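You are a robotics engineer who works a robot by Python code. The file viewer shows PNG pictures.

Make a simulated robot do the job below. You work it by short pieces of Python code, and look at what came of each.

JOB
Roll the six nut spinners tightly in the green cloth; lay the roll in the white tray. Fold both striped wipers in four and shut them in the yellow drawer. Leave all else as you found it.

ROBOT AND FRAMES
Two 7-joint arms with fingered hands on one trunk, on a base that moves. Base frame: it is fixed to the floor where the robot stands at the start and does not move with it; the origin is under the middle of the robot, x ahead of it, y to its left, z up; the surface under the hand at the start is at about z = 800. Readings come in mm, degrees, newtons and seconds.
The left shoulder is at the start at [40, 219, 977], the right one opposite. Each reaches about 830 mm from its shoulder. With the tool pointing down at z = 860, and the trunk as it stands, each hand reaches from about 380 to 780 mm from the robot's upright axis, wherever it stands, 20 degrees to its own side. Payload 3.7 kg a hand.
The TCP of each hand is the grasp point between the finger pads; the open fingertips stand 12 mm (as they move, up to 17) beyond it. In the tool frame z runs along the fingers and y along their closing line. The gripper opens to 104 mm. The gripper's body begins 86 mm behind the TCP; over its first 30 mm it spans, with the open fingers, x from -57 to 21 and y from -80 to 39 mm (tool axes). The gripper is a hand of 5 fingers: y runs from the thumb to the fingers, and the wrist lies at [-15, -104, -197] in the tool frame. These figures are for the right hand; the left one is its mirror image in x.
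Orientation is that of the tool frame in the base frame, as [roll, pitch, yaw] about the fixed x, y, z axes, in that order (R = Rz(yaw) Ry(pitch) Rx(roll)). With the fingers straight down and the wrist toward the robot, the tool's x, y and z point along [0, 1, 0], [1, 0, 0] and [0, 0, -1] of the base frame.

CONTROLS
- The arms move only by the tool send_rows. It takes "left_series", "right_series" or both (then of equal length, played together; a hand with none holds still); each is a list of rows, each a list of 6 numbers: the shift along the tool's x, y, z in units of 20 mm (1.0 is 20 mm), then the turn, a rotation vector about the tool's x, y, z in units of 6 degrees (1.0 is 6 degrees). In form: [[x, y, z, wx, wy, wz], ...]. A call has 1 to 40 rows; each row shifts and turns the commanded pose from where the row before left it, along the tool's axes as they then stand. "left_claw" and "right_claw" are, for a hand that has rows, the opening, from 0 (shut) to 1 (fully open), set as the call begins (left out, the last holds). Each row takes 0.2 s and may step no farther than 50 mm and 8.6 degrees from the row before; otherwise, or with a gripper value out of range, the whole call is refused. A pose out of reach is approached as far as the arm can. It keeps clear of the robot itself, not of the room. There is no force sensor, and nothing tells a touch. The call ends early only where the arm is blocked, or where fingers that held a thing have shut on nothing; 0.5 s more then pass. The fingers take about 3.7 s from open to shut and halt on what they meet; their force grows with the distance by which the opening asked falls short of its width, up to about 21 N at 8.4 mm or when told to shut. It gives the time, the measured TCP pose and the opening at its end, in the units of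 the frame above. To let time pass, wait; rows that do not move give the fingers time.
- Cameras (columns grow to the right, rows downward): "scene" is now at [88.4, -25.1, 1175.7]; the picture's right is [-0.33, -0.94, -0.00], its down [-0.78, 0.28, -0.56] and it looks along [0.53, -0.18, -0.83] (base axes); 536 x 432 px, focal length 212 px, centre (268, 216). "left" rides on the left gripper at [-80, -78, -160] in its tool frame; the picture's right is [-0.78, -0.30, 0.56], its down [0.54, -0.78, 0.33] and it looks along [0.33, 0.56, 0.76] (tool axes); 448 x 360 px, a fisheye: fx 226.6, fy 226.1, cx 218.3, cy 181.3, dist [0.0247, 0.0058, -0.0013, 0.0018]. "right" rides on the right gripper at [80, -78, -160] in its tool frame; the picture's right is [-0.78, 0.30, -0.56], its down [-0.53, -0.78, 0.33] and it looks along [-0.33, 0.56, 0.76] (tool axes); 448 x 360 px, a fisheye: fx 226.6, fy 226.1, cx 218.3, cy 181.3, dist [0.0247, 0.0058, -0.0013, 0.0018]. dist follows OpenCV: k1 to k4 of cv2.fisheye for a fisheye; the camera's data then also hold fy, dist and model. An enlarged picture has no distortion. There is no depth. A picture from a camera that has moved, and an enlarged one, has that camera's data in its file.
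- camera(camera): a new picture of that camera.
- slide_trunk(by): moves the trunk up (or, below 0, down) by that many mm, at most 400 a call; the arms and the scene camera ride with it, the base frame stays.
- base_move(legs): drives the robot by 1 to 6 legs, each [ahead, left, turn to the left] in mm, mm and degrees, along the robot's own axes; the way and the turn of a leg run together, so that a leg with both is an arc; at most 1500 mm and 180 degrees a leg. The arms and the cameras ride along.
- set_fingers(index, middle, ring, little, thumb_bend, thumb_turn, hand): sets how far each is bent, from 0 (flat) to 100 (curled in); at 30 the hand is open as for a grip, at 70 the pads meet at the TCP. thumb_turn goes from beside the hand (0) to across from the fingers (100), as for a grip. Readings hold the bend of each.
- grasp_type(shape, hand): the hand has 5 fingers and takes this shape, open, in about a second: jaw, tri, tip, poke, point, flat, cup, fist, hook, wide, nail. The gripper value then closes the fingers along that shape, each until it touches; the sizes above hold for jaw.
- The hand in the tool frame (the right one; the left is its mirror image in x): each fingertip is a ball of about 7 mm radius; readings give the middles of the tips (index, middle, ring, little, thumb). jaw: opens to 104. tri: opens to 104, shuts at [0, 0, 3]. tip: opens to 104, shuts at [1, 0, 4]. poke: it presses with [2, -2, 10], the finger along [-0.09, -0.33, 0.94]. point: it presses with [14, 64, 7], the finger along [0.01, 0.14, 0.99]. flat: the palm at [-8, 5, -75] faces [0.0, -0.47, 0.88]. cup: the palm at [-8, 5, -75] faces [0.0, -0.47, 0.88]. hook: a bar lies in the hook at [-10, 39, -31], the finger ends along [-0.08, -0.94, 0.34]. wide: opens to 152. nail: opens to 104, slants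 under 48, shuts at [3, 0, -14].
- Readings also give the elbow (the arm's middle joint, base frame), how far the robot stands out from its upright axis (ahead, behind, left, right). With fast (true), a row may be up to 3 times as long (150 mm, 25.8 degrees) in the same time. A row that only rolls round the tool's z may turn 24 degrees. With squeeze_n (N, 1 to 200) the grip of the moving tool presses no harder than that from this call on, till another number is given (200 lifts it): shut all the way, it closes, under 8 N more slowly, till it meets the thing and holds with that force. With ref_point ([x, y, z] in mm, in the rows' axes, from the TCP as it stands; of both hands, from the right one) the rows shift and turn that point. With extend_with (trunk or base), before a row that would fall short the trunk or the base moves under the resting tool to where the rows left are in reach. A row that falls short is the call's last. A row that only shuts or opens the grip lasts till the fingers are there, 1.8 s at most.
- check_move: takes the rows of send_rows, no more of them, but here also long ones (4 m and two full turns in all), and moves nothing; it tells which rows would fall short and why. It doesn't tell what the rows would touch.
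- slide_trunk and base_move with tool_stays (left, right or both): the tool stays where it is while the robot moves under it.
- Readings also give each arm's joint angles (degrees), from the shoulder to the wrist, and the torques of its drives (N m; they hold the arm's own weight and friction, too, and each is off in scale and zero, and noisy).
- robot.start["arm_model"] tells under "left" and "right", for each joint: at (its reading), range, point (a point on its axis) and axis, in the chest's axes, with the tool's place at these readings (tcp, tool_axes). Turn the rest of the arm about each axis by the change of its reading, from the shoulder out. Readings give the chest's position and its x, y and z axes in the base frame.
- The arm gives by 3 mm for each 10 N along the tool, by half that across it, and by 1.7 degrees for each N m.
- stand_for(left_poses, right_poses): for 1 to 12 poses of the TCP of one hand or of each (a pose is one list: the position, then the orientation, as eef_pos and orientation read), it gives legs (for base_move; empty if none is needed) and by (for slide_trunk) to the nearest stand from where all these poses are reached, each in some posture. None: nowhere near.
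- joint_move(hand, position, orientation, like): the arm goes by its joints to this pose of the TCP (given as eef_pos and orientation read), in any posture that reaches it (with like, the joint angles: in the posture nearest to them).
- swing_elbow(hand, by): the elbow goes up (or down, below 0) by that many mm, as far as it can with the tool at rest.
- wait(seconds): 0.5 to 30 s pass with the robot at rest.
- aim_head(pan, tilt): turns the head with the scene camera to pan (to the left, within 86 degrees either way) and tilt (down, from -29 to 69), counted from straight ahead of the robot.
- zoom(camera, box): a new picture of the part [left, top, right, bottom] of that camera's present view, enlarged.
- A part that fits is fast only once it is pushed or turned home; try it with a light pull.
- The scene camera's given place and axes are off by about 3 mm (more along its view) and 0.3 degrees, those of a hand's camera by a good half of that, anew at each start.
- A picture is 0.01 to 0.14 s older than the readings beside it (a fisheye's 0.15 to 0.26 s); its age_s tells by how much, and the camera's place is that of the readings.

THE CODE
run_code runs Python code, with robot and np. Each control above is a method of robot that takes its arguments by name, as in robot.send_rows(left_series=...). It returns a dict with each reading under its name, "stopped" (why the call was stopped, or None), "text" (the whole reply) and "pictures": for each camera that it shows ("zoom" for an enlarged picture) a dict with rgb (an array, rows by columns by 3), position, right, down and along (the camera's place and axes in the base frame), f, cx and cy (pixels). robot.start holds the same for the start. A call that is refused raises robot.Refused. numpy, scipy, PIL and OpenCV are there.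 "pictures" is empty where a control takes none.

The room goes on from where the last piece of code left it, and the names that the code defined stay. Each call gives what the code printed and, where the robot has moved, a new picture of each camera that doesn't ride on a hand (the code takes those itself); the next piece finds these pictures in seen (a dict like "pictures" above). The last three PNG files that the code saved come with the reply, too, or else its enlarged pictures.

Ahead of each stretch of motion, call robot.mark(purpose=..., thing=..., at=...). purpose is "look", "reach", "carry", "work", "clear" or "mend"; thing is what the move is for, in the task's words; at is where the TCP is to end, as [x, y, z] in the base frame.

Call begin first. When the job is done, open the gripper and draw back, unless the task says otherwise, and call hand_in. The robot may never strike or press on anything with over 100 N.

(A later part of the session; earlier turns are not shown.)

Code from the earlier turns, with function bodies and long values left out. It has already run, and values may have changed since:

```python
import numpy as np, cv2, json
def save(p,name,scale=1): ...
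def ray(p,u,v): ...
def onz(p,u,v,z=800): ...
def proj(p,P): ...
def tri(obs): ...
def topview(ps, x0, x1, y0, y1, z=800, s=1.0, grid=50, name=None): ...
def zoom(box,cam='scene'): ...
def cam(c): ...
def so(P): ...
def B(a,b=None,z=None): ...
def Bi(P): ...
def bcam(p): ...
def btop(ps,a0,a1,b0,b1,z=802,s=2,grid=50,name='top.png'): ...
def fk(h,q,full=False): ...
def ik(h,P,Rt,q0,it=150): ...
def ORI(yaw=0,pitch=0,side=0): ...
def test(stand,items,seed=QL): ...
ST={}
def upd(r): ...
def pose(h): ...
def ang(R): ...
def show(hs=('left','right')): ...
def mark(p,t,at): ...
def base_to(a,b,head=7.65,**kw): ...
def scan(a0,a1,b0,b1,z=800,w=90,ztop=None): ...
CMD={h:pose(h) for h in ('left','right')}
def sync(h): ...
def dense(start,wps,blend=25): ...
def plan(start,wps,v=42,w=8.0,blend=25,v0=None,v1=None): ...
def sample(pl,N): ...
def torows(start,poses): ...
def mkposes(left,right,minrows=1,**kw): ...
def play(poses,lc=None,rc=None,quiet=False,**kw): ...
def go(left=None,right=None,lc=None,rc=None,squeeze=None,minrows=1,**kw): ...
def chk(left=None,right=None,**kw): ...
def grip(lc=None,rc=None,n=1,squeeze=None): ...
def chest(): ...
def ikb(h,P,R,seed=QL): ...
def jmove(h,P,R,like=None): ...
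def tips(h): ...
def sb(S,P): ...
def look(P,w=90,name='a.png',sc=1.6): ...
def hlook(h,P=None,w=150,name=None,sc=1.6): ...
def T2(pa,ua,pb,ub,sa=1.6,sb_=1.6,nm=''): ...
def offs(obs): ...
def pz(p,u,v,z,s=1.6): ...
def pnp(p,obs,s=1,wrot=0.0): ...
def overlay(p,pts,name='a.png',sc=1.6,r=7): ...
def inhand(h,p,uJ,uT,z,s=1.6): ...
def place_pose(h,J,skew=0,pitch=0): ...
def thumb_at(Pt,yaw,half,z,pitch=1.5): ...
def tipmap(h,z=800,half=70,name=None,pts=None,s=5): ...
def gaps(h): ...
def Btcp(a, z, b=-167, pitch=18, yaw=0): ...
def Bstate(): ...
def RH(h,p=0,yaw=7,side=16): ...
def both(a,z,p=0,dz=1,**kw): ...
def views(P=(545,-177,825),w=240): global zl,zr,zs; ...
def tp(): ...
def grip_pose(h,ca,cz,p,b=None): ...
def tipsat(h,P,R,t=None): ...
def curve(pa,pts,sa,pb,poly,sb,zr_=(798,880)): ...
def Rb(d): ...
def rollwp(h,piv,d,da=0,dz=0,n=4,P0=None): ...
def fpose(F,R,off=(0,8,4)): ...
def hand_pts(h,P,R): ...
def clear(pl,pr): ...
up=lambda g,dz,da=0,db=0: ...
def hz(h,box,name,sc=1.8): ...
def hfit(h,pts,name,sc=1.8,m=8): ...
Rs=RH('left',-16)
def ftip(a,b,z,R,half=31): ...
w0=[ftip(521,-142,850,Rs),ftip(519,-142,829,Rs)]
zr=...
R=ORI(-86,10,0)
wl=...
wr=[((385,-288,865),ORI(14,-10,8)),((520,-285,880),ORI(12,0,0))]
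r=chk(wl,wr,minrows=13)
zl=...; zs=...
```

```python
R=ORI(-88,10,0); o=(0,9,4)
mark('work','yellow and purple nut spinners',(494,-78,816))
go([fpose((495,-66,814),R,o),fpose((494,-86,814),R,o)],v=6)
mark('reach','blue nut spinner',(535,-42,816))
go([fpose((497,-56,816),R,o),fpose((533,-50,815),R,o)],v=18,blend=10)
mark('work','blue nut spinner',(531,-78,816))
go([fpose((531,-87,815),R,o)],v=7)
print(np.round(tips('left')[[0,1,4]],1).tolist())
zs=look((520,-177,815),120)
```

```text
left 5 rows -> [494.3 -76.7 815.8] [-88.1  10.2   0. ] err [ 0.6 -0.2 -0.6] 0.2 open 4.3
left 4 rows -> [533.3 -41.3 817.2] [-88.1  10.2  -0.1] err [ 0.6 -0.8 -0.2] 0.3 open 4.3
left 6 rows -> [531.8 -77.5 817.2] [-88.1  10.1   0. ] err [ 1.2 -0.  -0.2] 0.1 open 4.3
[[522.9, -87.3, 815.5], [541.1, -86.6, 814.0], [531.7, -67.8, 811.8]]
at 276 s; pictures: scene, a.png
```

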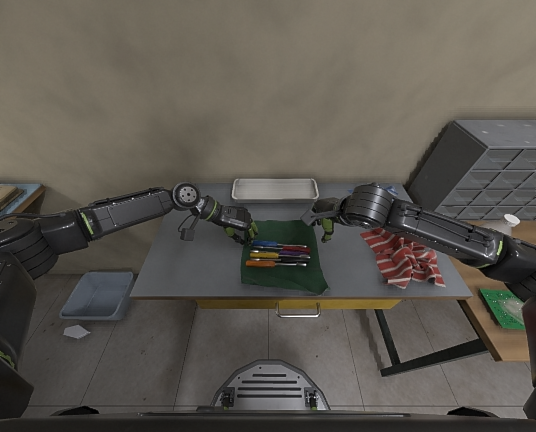

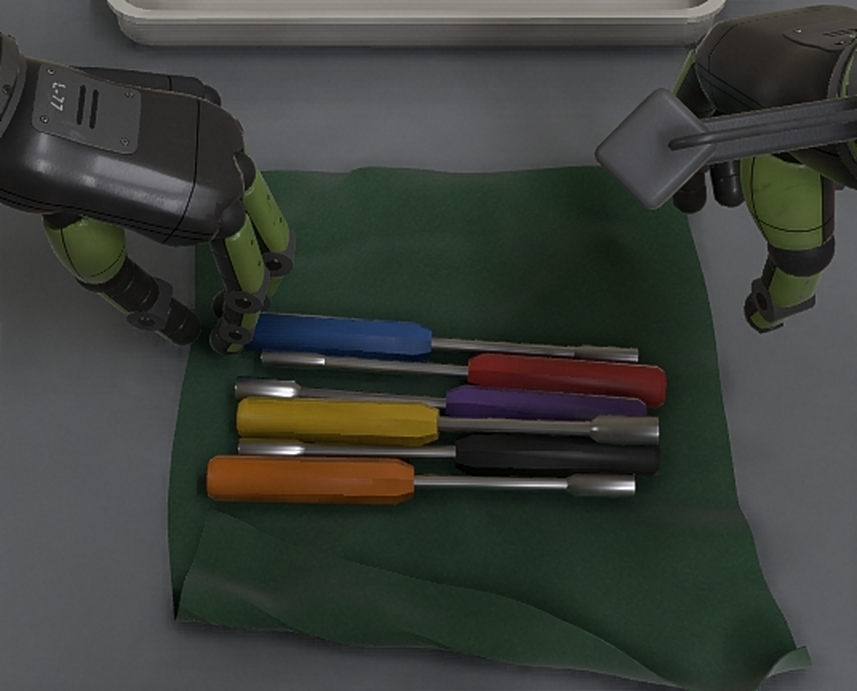

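```python
for u,v in [(260,174),(400,168),(600,168),(650,172)]: print(np.round(pz(zs,u,v,806),1))
WL=ORI(-10,0.4,-6); WR=ORI(10,0.4,6)
wl=[((533,-66,845),ORI(-85,8,0)),((590,-85,858),ORI(-35,2,-4)),((622,-104,835),WL)]
wr=[((590,-270,865),WR),((622,-258,835),WR)]
ps=mkposes(wl,wr); cl=[round(clear(a,b)) for a,b in zip(ps['left'],ps['right'])]; print(cl)
r=chk(wl,wr)
if 'every row' in r['text'] and min(cl)>-3:
    mark('reach','green cloth',(622,-104,835))
    go(wl,wr,lc=36,rc=36)
    for h in ('left','right'): print(np.round(tips(h)[[0,1,4]],1).tolist())
    tipmap('left',805,50); tipmap('right',805,50); zs=look((560,-177,815),120)
```

```text
[625.9 -98.  806. ]
[ 629.7 -164.9  806. ]
[ 629.6 -260.7  806. ]
[ 627.1 -284.3  806. ]
[134, 130, 126, 122, 119, 106, 87, 65, 44, 23, 4]
11 rows: every row is in reach
left fingertips at the last pose, as now bent (base frame): [[640.0, -30.0, 832.0], [641.0, -12.0, 830.0], [626.0, 11.0, 888.0], [625.0, 22.0, 893.0], [622.0, -20.0, 832.0]]
right fingertips at the last pose, as now bent (base frame): [[678.0, -157.0, 834.0], [684.0, -173.0, 832.0], [655.0, -205.0, 889.0], [658.0, -217.0, 895.0], [625.0, -183.0, 834.0]]
left 11 rows -> [ 623.2 -104.8  835.2] [-10.    0.3  -6. ] err [ 1.2 -0.8  0.2] 0.1 open 34.7
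right 11 rows -> [ 624.  -259.3  838.1] [10.   0.1  5.9] err [ 2.  -1.3  3.1] 0.3 open 37.1
[[646.0, -118.8, 832.0], [649.5, -100.8, 830.2], [597.3, -100.8, 832.3]]
[[646.8, -246.0, 835.3], [650.2, -263.5, 832.9], [598.0, -263.6, 835.4]]
at 279 s; pictures: scene, _t.png, r.png, a.png
```

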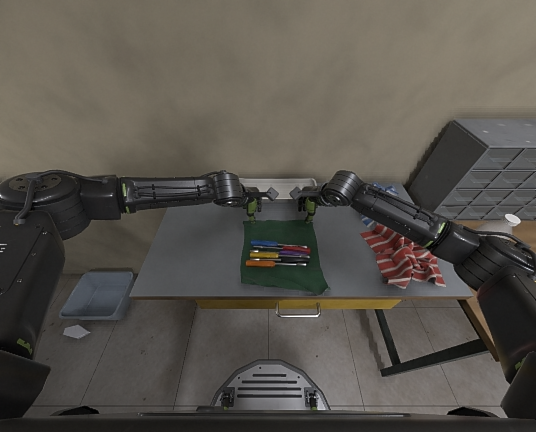

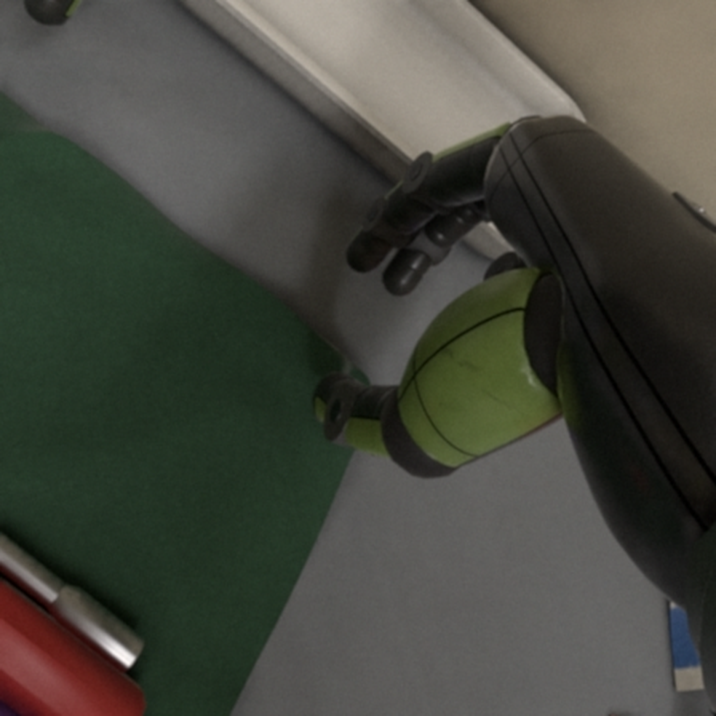

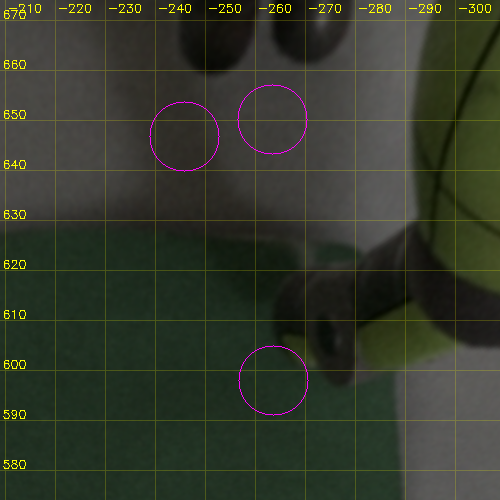

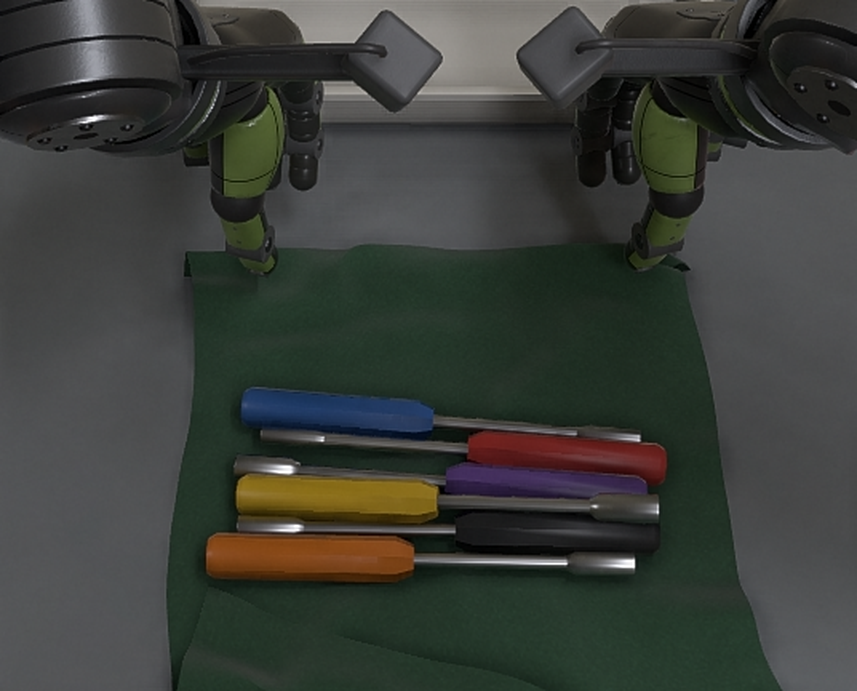

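```python
dl=WL[:,1]*[1,1,0]; dr=WR[:,1]*[1,1,0]
Pl=np.array([621,-104,808.6]); Pr=np.array([622,-256,807.8])
mark('work','green cloth',Pl-15*dl)
go([(Pl+[0,0,10],WL),(Pl,WL)],[(Pr+[0,0,10],WR),(Pr,WR)],v=16,minrows=3)
go([(Pl-14*dl,WL)],[(Pr-14*dr,WR)],lc=0,rc=0,squeeze=18,minrows=8)
go([(Pl-14*dl+[3,0,7],WL)],[(Pr-14*dr+[3,0,6],WR)],minrows=2)
print(gaps('left'),gaps('right'))
zl=hlook('left',w=120); zr=hlook('right',w=120); zs=look((570,-180,815),110)
```

```text
left 3 rows -> [ 622.9 -104.7  811. ] [-10.2   0.5  -6. ] err [ 1.9 -0.7  2.4] 0.2 open 35.1
right 3 rows -> [ 624.2 -257.6  811.5] [9.9 0.2 5.9] err [ 2.2 -1.6  3.7] 0.2 open 37.1
left 8 rows -> [ 611.5 -102.1  812.9] [-10.3   0.8  -5.9] err [ 4.3 -0.6  4.3] 0.5 open 0.0
right 8 rows -> [ 611.6 -258.9  813.2] [10.   0.4  5.8] err [ 3.4 -0.5  5.4] 0.2 open 0.0
left 2 rows -> [ 611.3 -102.   814.6] [-10.2   0.3  -6. ] err [ 1.1 -0.4 -1. ] 0.2 open 0.0
right 2 rows -> [ 613.9 -259.3  815.7] [9.8 0.3 5.8] err [ 2.7 -0.9  1.9] 0.3 open 0.0
(array([ 9. , 10.4]), [[-9.7, 1.5, 4.7], [7.3, 3.5, 4.7], [-1.5, -1.8, 2.8]]) (array([10.1, 13.5]), [[8.6, -3.5, 2.3], [-13.9, 3.0, 3.8], [-1.4, -1.9, 2.5]])
at 283 s; pictures: scene, l.png, r.png, a.png
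```

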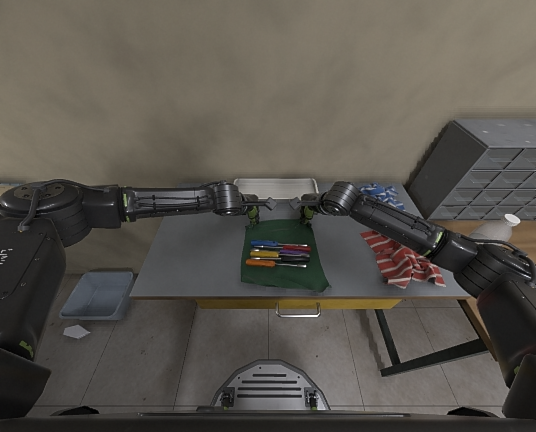

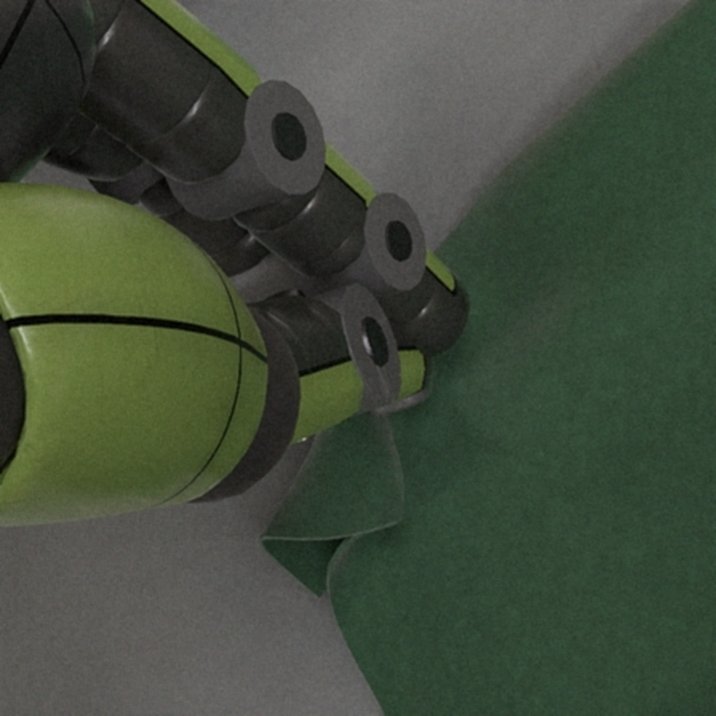

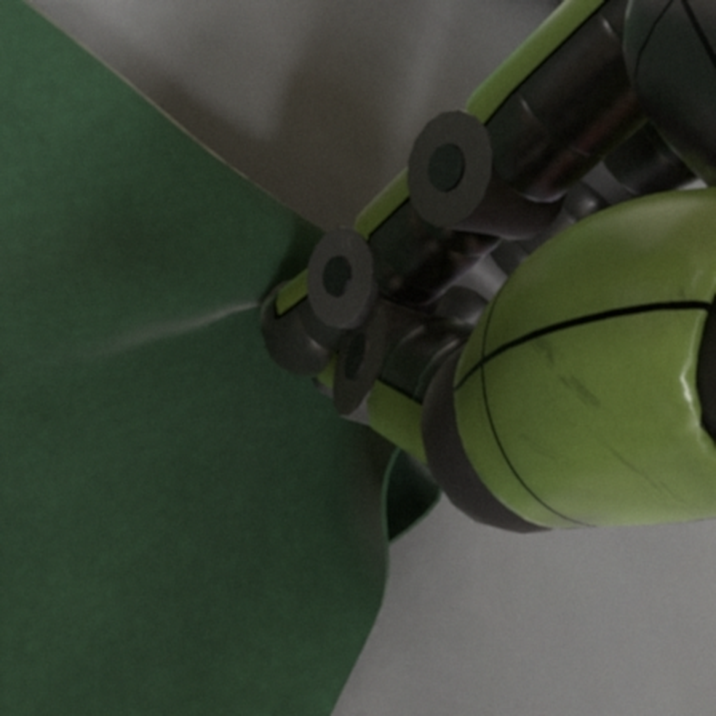

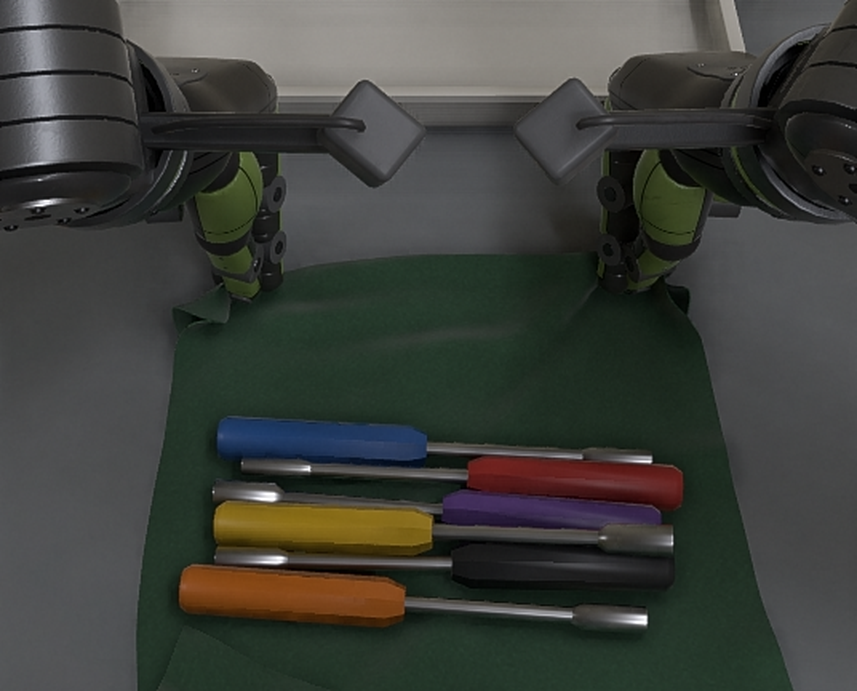

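```python
Pl=CMD['left'][0].copy(); Pr=CMD['right'][0].copy()
mark('carry','green cloth with the nut spinners',Pl+[30,0,1])
go([(Pl+[30,0,1],WL)],[(Pr+[30,0,1],WR)],v=6)
print(gaps('left'),gaps('right'))
zl=hlook('left',w=120); zr=hlook('right',w=120); zs=look((570,-180,815),110)
```

```text
left 6 rows -> [ 641.  -102.4  816.2] [-10.1   0.2  -6. ] err [ 0.8 -0.9 -0.4] 0.2 open 0.0
right 6 rows -> [ 644.1 -259.4  816.6] [9.9 0.4 5.8] err [ 2.9 -0.9  1.8] 0.2 open 0.0
(array([10.9, 10.5]), [[-9.7, 1.5, 4.7], [9.5, 1.8, 5.2], [0.2, -2.8, 3.5]]) (array([10.7, 13.5]), [[8.7, -5.4, 2.2], [-13.9, 3.0, 3.8], [-1.4, -1.9, 2.5]])
at 285 s; pictures: scene, l.png, r.png, a.png
```

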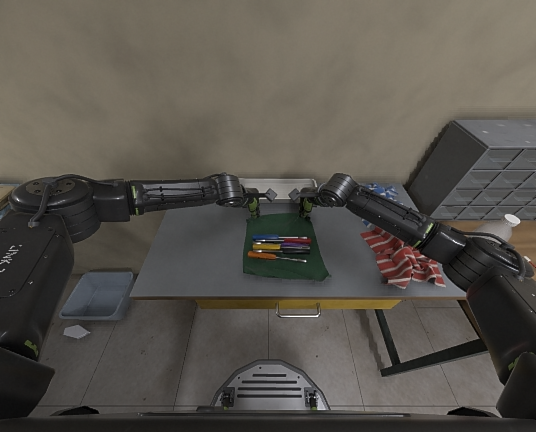

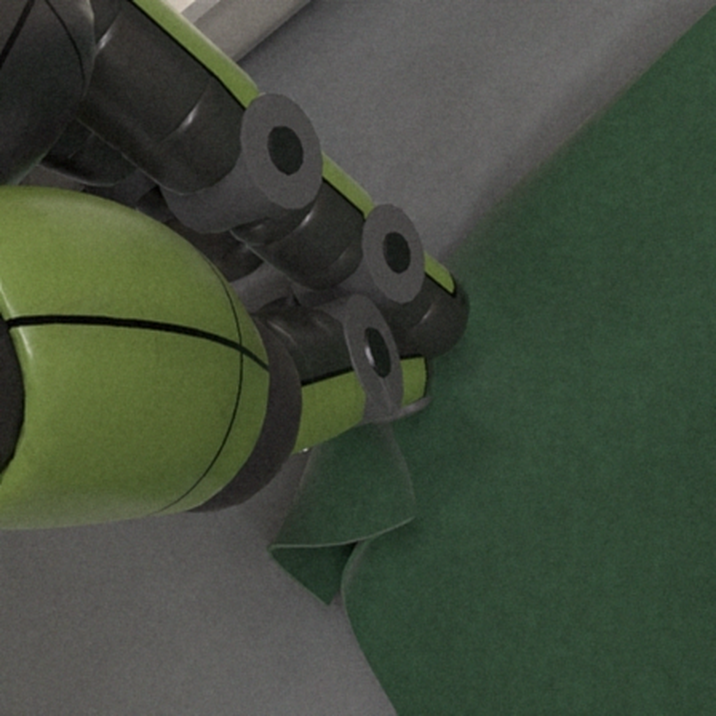

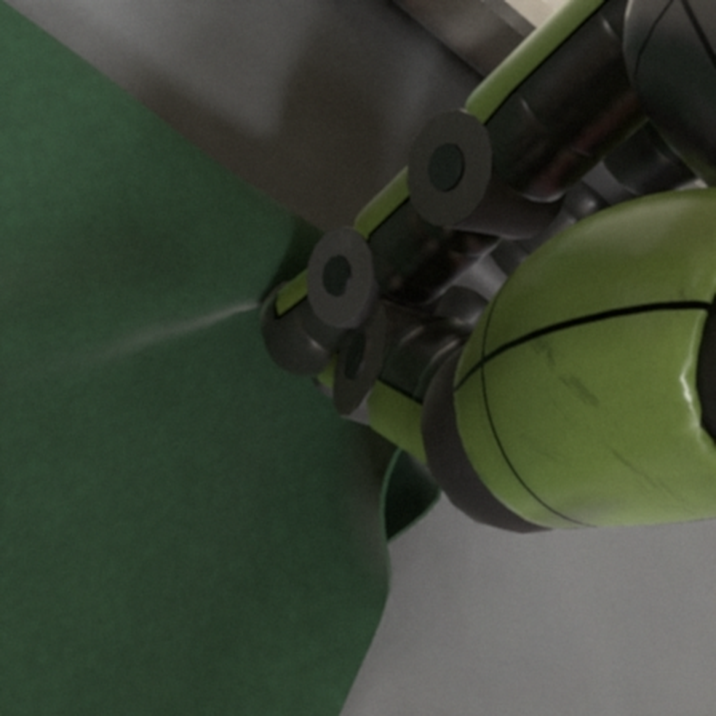

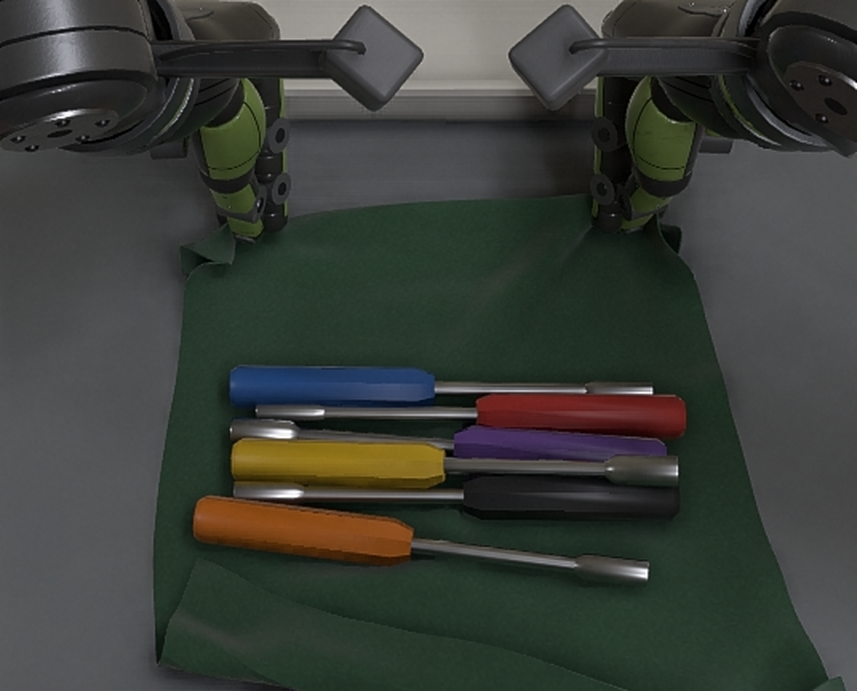

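```python
Pl=CMD['left'][0].copy(); Pr=CMD['right'][0].copy()
N=12; s=(1-np.cos(np.linspace(0,np.pi,N+1)[1:]))/2
mark('carry','green cloth with the nut spinners',Pl+[38,0,0])
play({'left':[(Pl+[38*k,0,0],WL) for k in s],'right':[(Pr+[36*k,0,0],WR) for k in s]})
zs=look((600,-180,815),110)
for u,v in []: pass
bl,br=Pl[1],Pr[1]
print(gaps('left'),gaps('right'))
```

```text
left 12 rows -> [ 679.8 -101.8  815.5] [-10.2   0.3  -5.9] err [ 1.6 -0.2 -1.1] 0.3 open 0.0
right 12 rows -> [ 679.8 -259.3  816.7] [9.9 0.4 5.8] err [ 2.6 -0.9  1.9] 0.2 open 0.0
(array([10.9, 10.5]), [[-9.7, 1.5, 4.7], [9.5, 1.8, 5.2], [0.2, -2.8, 3.5]]) (array([10.7, 13.5]), [[8.7, -5.4, 2.2], [-13.9, 3.0, 3.8], [-1.4, -1.9, 2.5]])
at 287 s; pictures: scene, a.png
```

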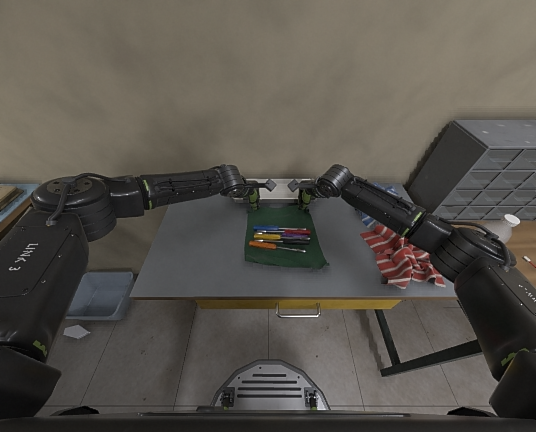

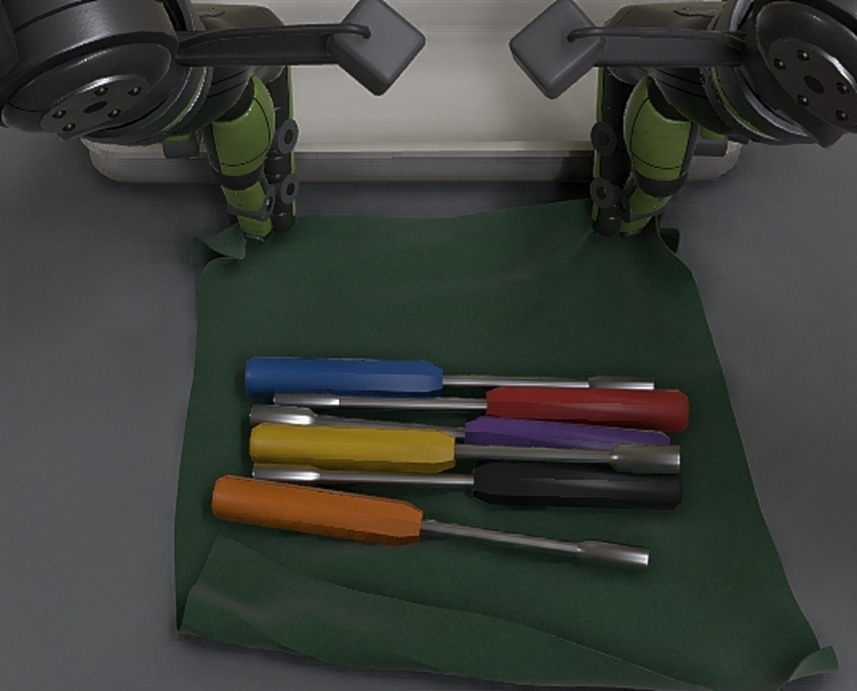

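```python
for nm,u,v,z in [('blue',345,375,813),('blue sock',625,386,809),('red',590,408,813),('black',590,487,813),('orange',310,510,813),('or sock',615,555,809),('near L',180,630,803),('hem tip',220,538,806),('hem',520,620,806),('near mid',430,670,803),('near R',835,668,803),('far mid',430,217,810)]: print(nm,np.round(pz(zs,u,v,z)))
bl,br=CMD['left'][0][1],CMD['right'][0][1]
path=[(668,845),(640,874),(605,882),(578,868),(564,851)]
mark('work','fold the green cloth over the nut spinners',(564,bl,851))
go([((a,bl,z),WL) for a,z in path],[((a-1,br,z-2),WR) for a,z in path],v=20)
print(gaps('left'),gaps('right'))
zl=hlook('left',P=(570,-150,825),w=220); zr=hlook('right',P=(570,-210,825),w=220); zs=look((570,-180,815),110)
```

```text
blue [ 591. -142.  813.]
blue sock [ 588. -260.  809.]
red [ 574. -244.  813.]
black [ 534. -240.  813.]
orange [ 523. -129.  813.]
or sock [ 505. -247.  809.]
near L [476. -80. 803.]
hem tip [515. -94. 806.]
hem [ 478. -209.  806.]
near mid [ 459. -174.  803.]
near R [ 460. -325.  803.]
far mid [ 686. -181.  810.]
left 8 rows -> [ 565.  -102.4  850.6] [-10.    0.5  -6. ] err [ 1.  -0.9 -0.4] 0.1 open 0.0
right 8 rows -> [ 565.8 -258.9  850.4] [9.8 0.4 5.8] err [ 2.8 -0.5  1.4] 0.3 open 0.0
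(array([10.9, 10.5]), [[-9.7, 1.5, 4.7], [9.5, 1.8, 5.2], [0.2, -2.8, 3.5]]) (array([10.7, 13.5]), [[8.7, -5.4, 2.2], [-13.9, 3.0, 3.8], [-1.4, -1.9, 2.5]])
at 289 s; pictures: scene, l.png, r.png, a.png
```

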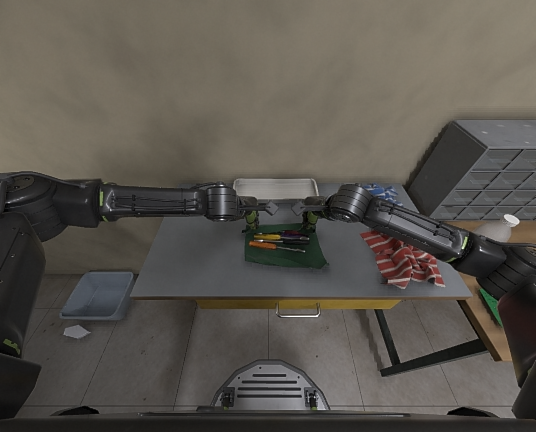

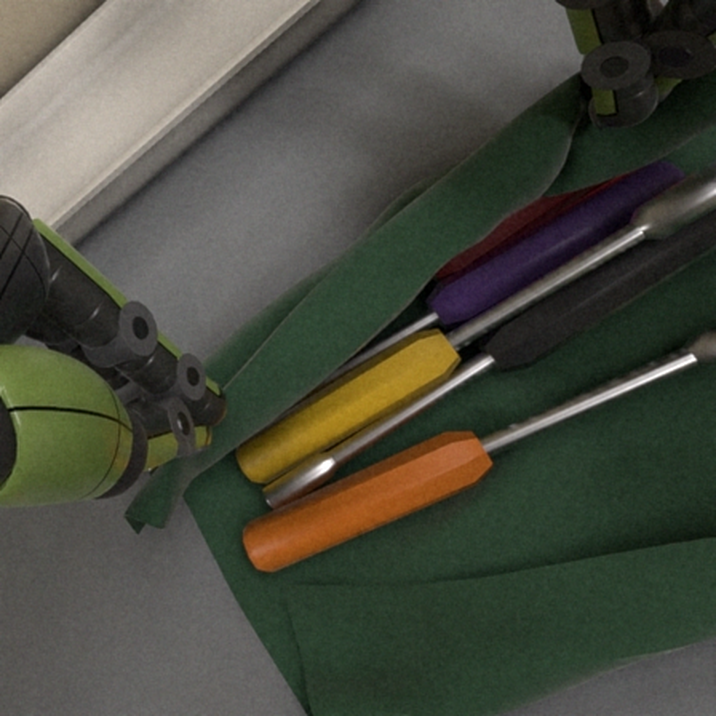

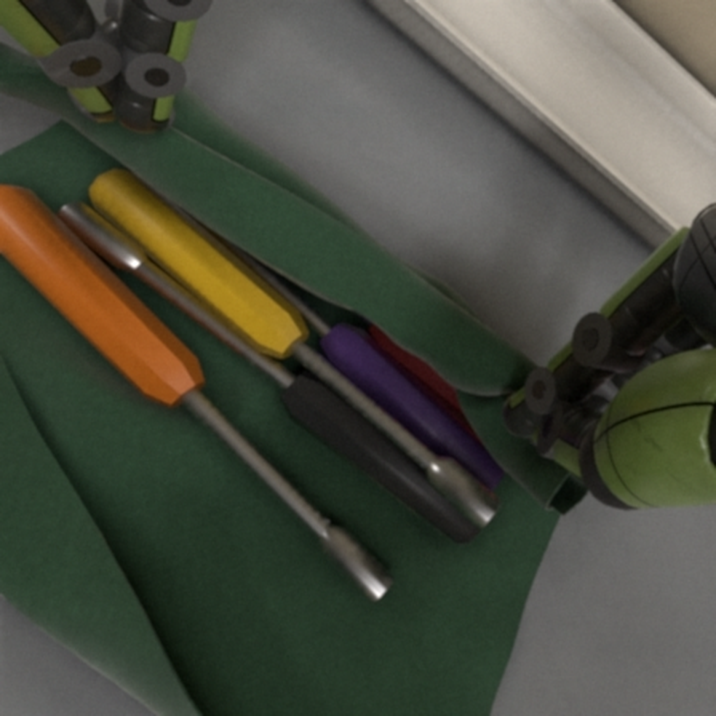

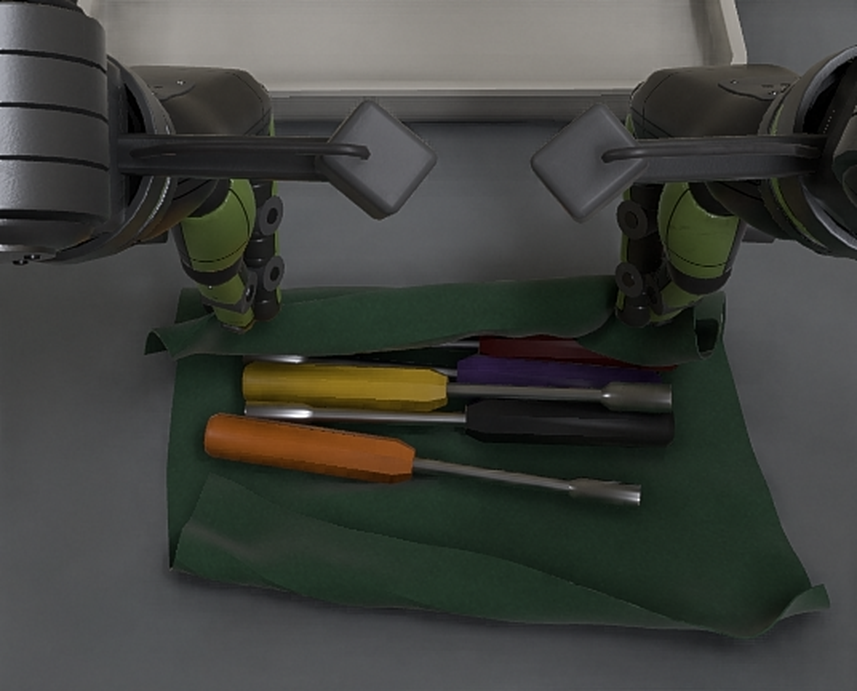

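```python
mark('work','fold the green cloth over the nut spinners',(534,bl,845))
go([((548,bl,853),WL),((534,bl,846),WL)],[((546,br,851),WR),((531,br,844),WR)],v=9)
zl=hlook('left',P=(560,-150,825),w=220); zr=hlook('right',P=(560,-210,825),w=220); zs=look((560,-180,815),110)
```

```text
left 4 rows -> [ 534.7 -102.5  845.1] [-10.    0.4  -6. ] err [ 0.7 -0.9 -0.9] 0.0 open 0.0
right 4 rows -> [ 533.9 -259.3  846.3] [9.8 0.4 5.8] err [ 2.9 -0.9  2.3] 0.3 open 0.0
at 291 s; pictures: scene, l.png, r.png, a.png
```

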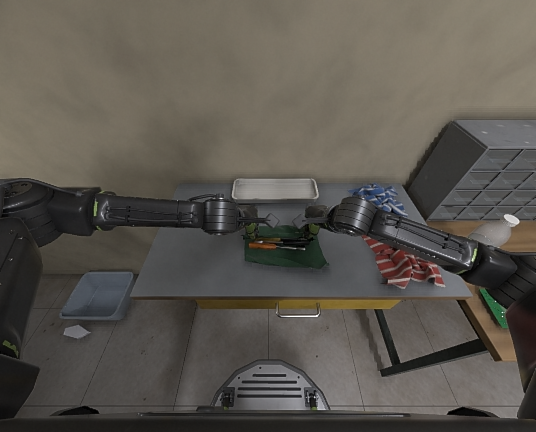

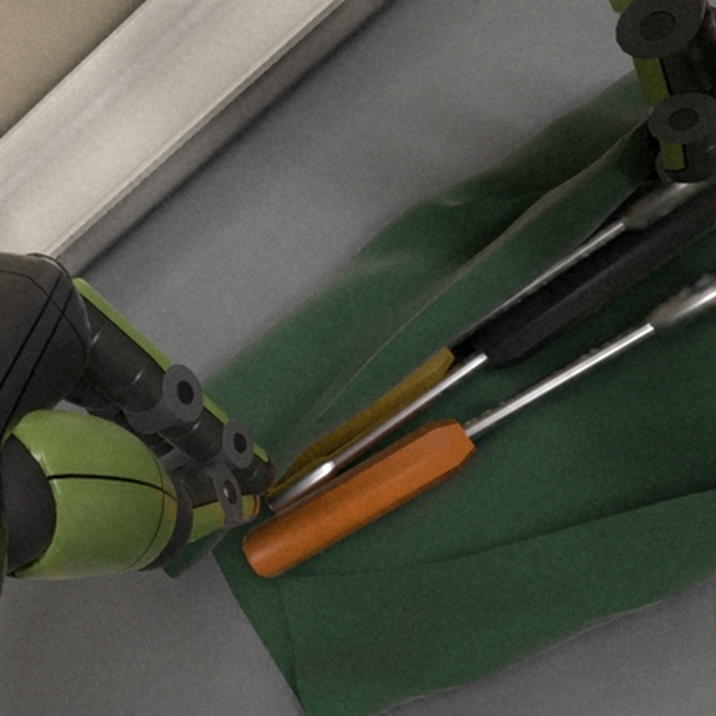

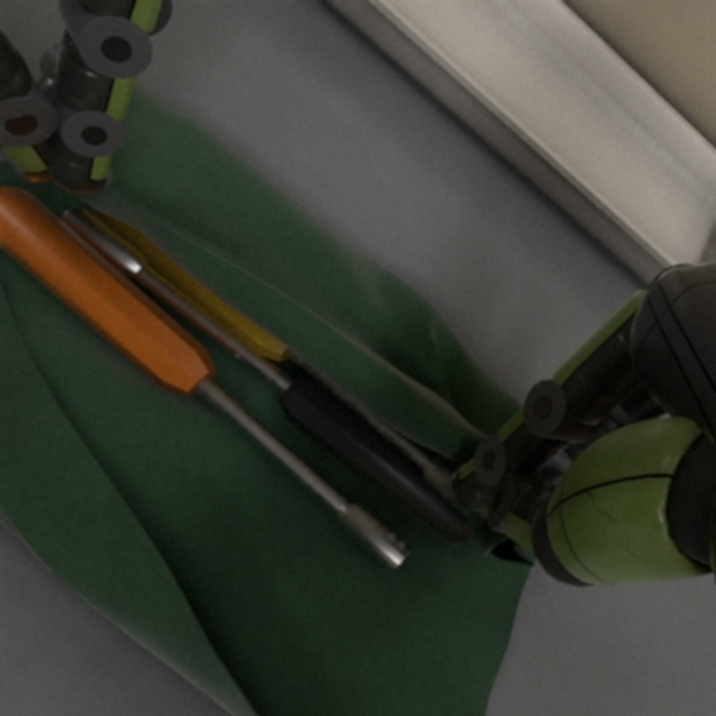

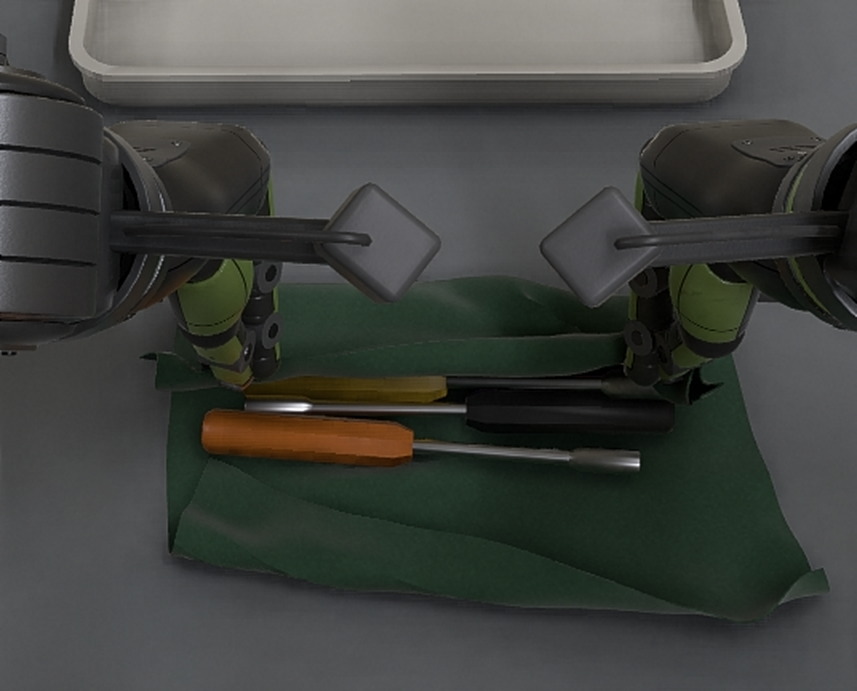

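```python
go([((521,bl,843),WL)],[((518,br,841),WR)],v=6)
zs=look((560,-180,815),110,name='b.png')
mark('clear','green cloth',(521,bl,875))
grip(lc=30,rc=30,n=5)
go([((512,bl,845),WL),((515,bl,880),WL)],[((509,br,843),WR),((512,br,878),WR)],v=14,lc=70,rc=70)
zl=hlook('left',P=(560,-150,825),w=220); zs=look((560,-180,815),110)
```

```text
left 3 rows -> [ 522.4 -101.6  842.3] [-10.    0.4  -6.1] err [ 1.4 -0.1 -0.7] 0.1 open 0.0
right 3 rows -> [ 520.9 -259.3  843.3] [9.9 0.3 5.8] err [ 2.9 -0.8  2.3] 0.2 open 0.0
left 5 rows -> [ 522.4 -101.7  842.5] [-10.    0.4  -6.1] err [ 1.4 -0.2 -0.5] 0.1 open 30.8
right 5 rows -> [ 520.9 -259.2  843.3] [9.9 0.3 5.8] err [ 2.9 -0.7  2.3] 0.2 open 30.0
left 4 rows -> [ 516.  -101.7  878.9] [-10.    0.4  -6. ] err [ 1.  -0.1 -1.1] 0.0 open 69.0
right 4 rows -> [ 514.1 -258.6  879.5] [9.9 0.3 5.8] err [ 2.1 -0.2  1.5] 0.2 open 69.8
at 295 s; pictures: scene, b.png, l.png, a.png
```

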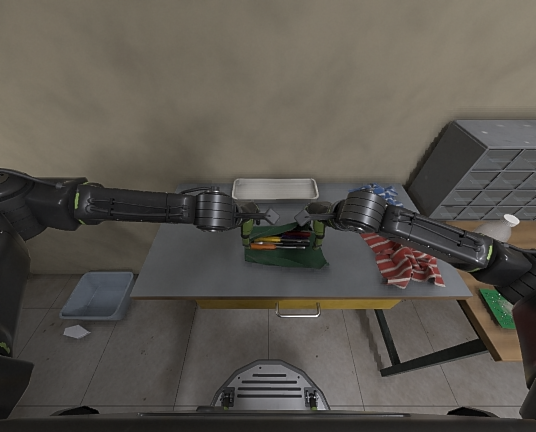

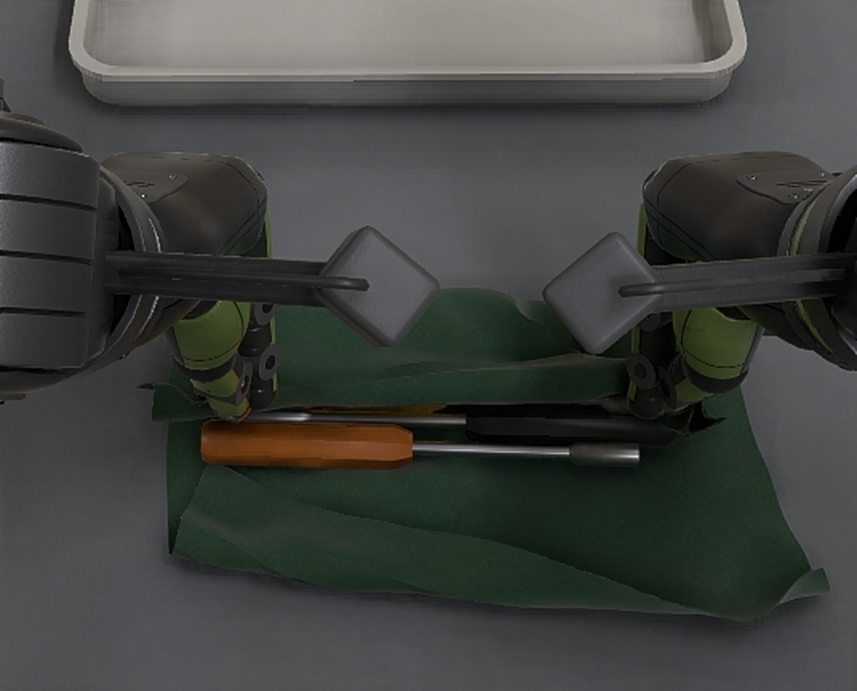

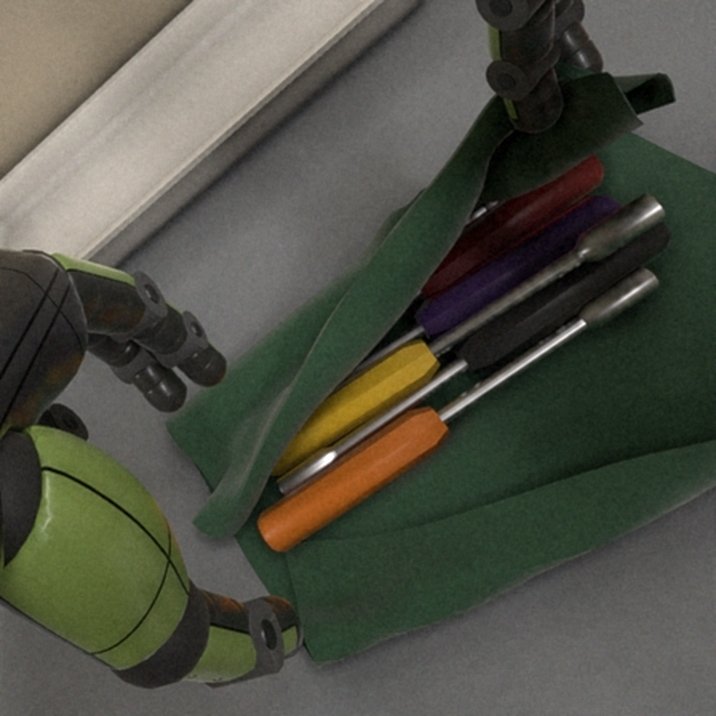

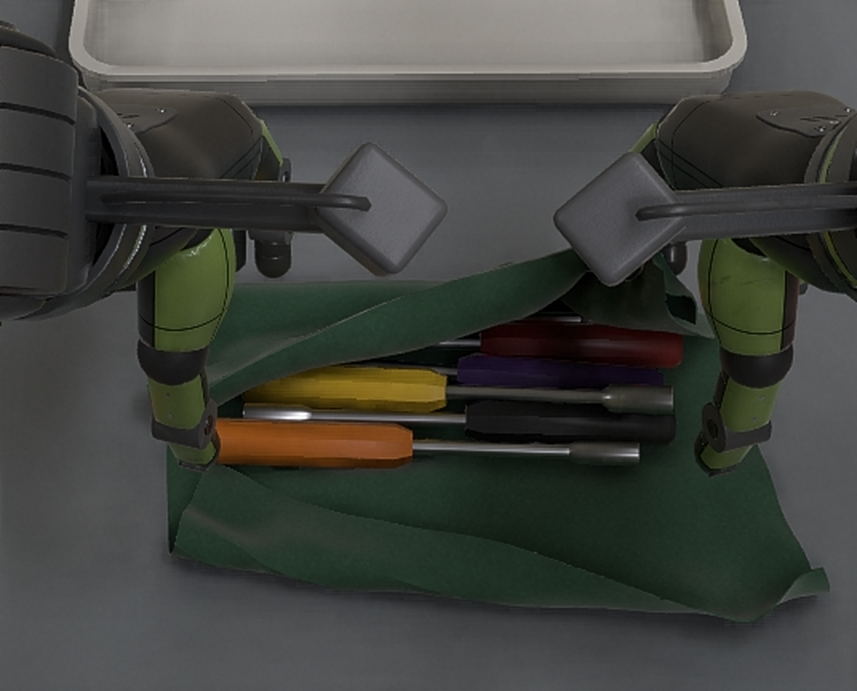

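```python
print(ST['right_fingertips'],[ (k,v) for k,v in ST.items() if 'bend' in k or 'finger' in k and 'tips' not in k])
zr=hlook('right',P=tips('right')[0],w=90,sc=1.8); zl=hlook('left',P=tips('right')[0],w=70,sc=1.8)
```

```text
[[9.0, 41.9, 3.8], [-8.8, 42.1, 4.1], [-24.9, -7.3, -55.2], [-36.1, -7.3, -61.8], [0.1, -43.4, 2.9]] [('left_bend', [43.0, 43.0, 95.0, 96.0, 44.0, 99.0]), ('right_bend', [43.0, 43.0, 95.0, 96.0, 43.0, 99.0])]
at 295 s; pictures: r.png, l.png
```

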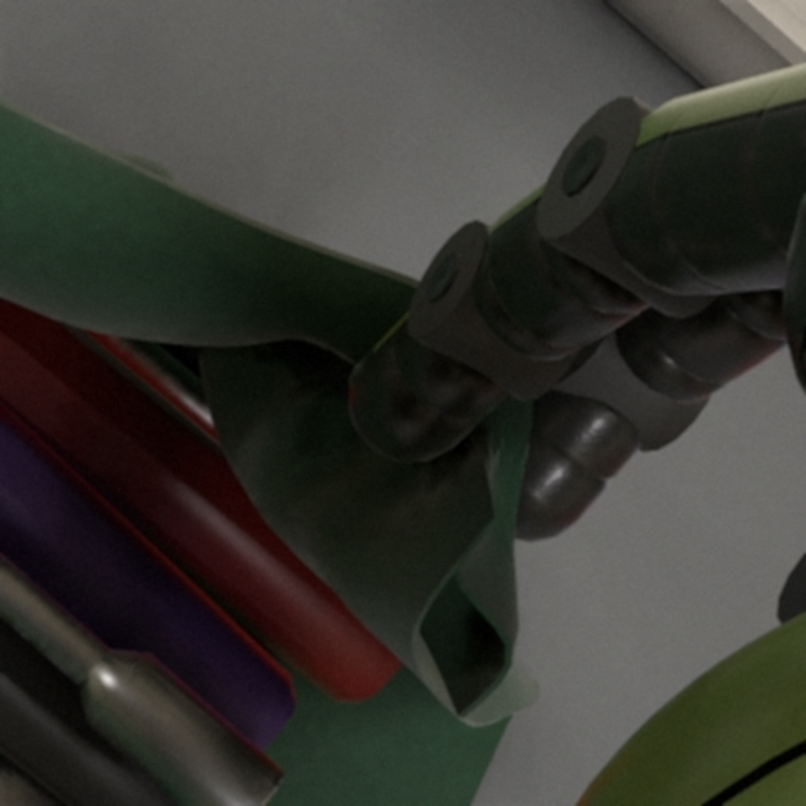

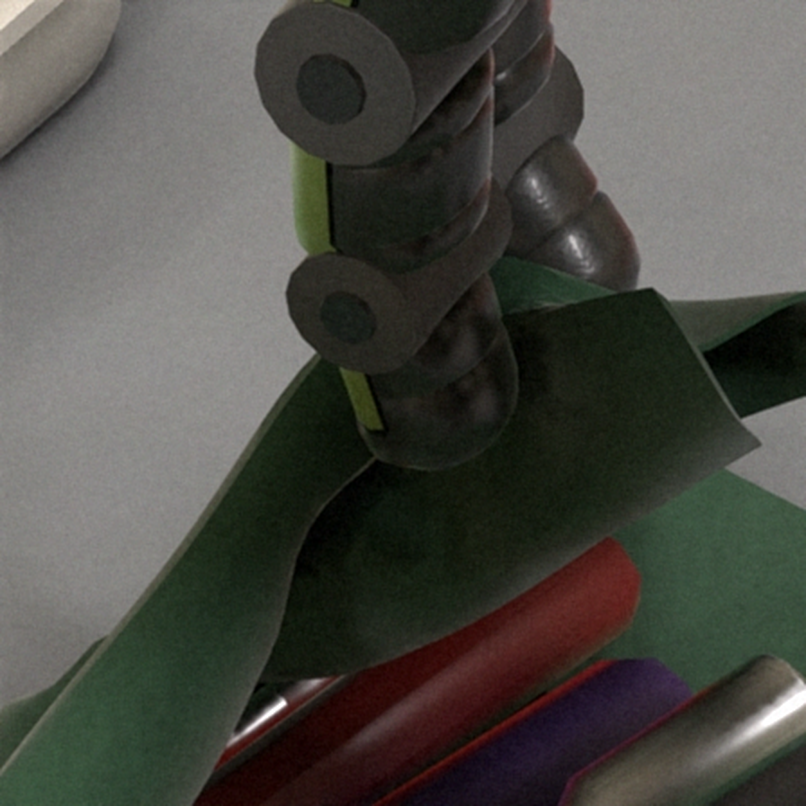

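```python
mark('mend','green cloth',(478,br,848))
go(right=[((490,br,866),WR),((478,br,847),WR)],v=18)
r=upd(robot.set_fingers(index=64,middle=40,hand='right'))
go(right=[((476,br,884),WR)],v=14)
print(ST['right_fingertips'])
zl=hlook('left',P=(560,-170,825),w=220); zs=look((560,-180,815),110)
```

```text
right 3 rows -> [ 480.9 -258.5  849.2] [9.9 0.3 5.9] err [ 2.9 -0.1  2.2] 0.2 open 69.8
right 3 rows -> [ 478.5 -258.6  885.9] [9.9 0.3 5.8] err [ 2.5 -0.2  1.9] 0.2 open 43.3
[[6.0, 14.5, 4.0], [-11.8, 44.8, 4.2], [-24.9, -7.3, -55.2], [-36.1, -7.3, -61.8], [0.1, -43.4, 2.9]]
at 299 s; pictures: scene, l.png, a.png
```

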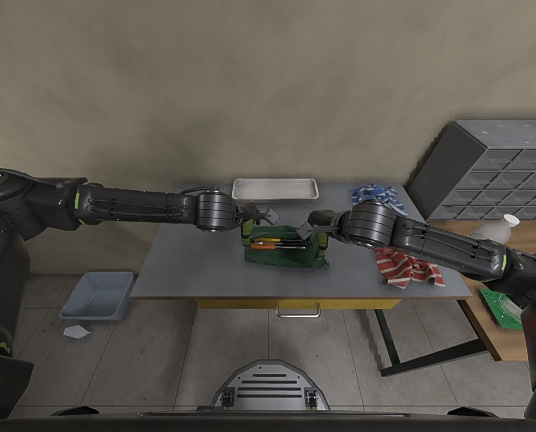

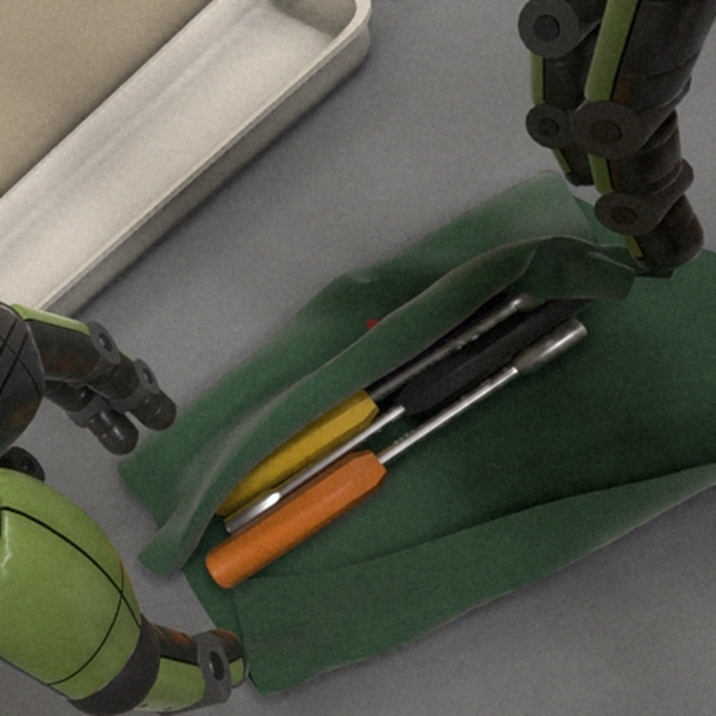

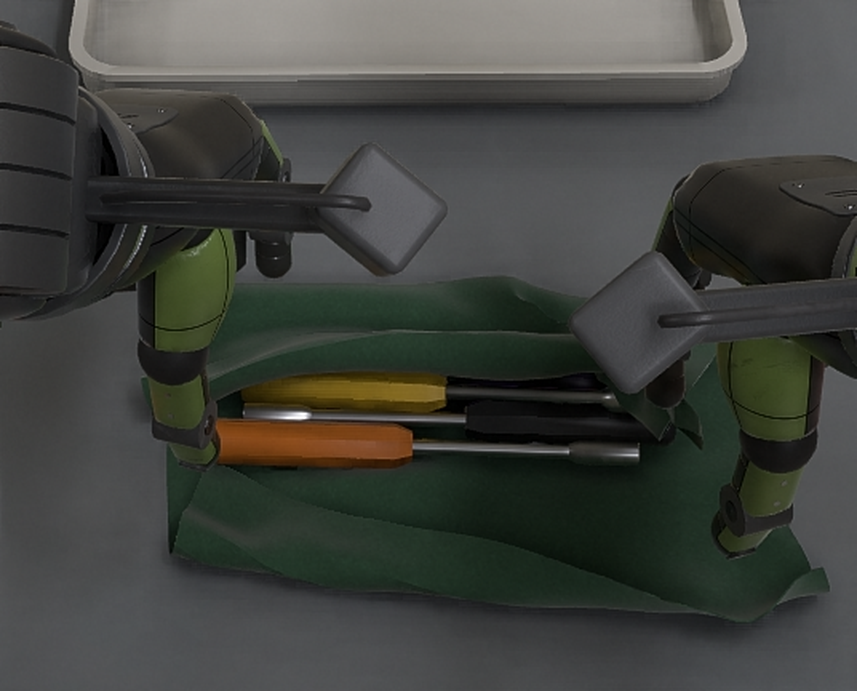

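```python
gl=grip_pose('left',555,821.5,6,b=-130); gr=grip_pose('right',552,818.5,8,b=-234)
wl=[((535,-118,885),RH('left',3)),up(gl,40),up(gl,14)]; wr=[((520,-245,890),RH('right',4)),up(gr,42),up(gr,14)]
ps=mkposes(wl,wr); cl=[round(clear(a,b)) for a,b in zip(ps['left'],ps['right'])]; print(cl)
mark('reach','green cloth with the nut spinners',gl[0])
go(wl,wr,lc=98,rc=98,minrows=8)
for h in ('left','right'): print(np.round(tips(h)[[0,1,4]],1).tolist())
views((560,-177,820),230)
```

```text
[24, 14, 7]
left 8 rows -> [ 556.3 -130.3  838.2] [ -7.1   6.  -15.2] err [ 1.5 -1.2 -0.5] 0.1 open 97.1
right 8 rows -> [ 553.9 -236.   837.3] [ 7.1  7.8 15. ] err [ 2.2 -1.1  1.6] 0.1 open 94.8
[[609.4, -146.7, 842.5], [612.3, -129.7, 837.3], [499.9, -124.4, 829.1]]
[[607.9, -219.7, 844.0], [610.3, -236.7, 838.9], [498.0, -241.7, 828.3]]
at 301 s; pictures: scene, l.png, r.png, a.png
```

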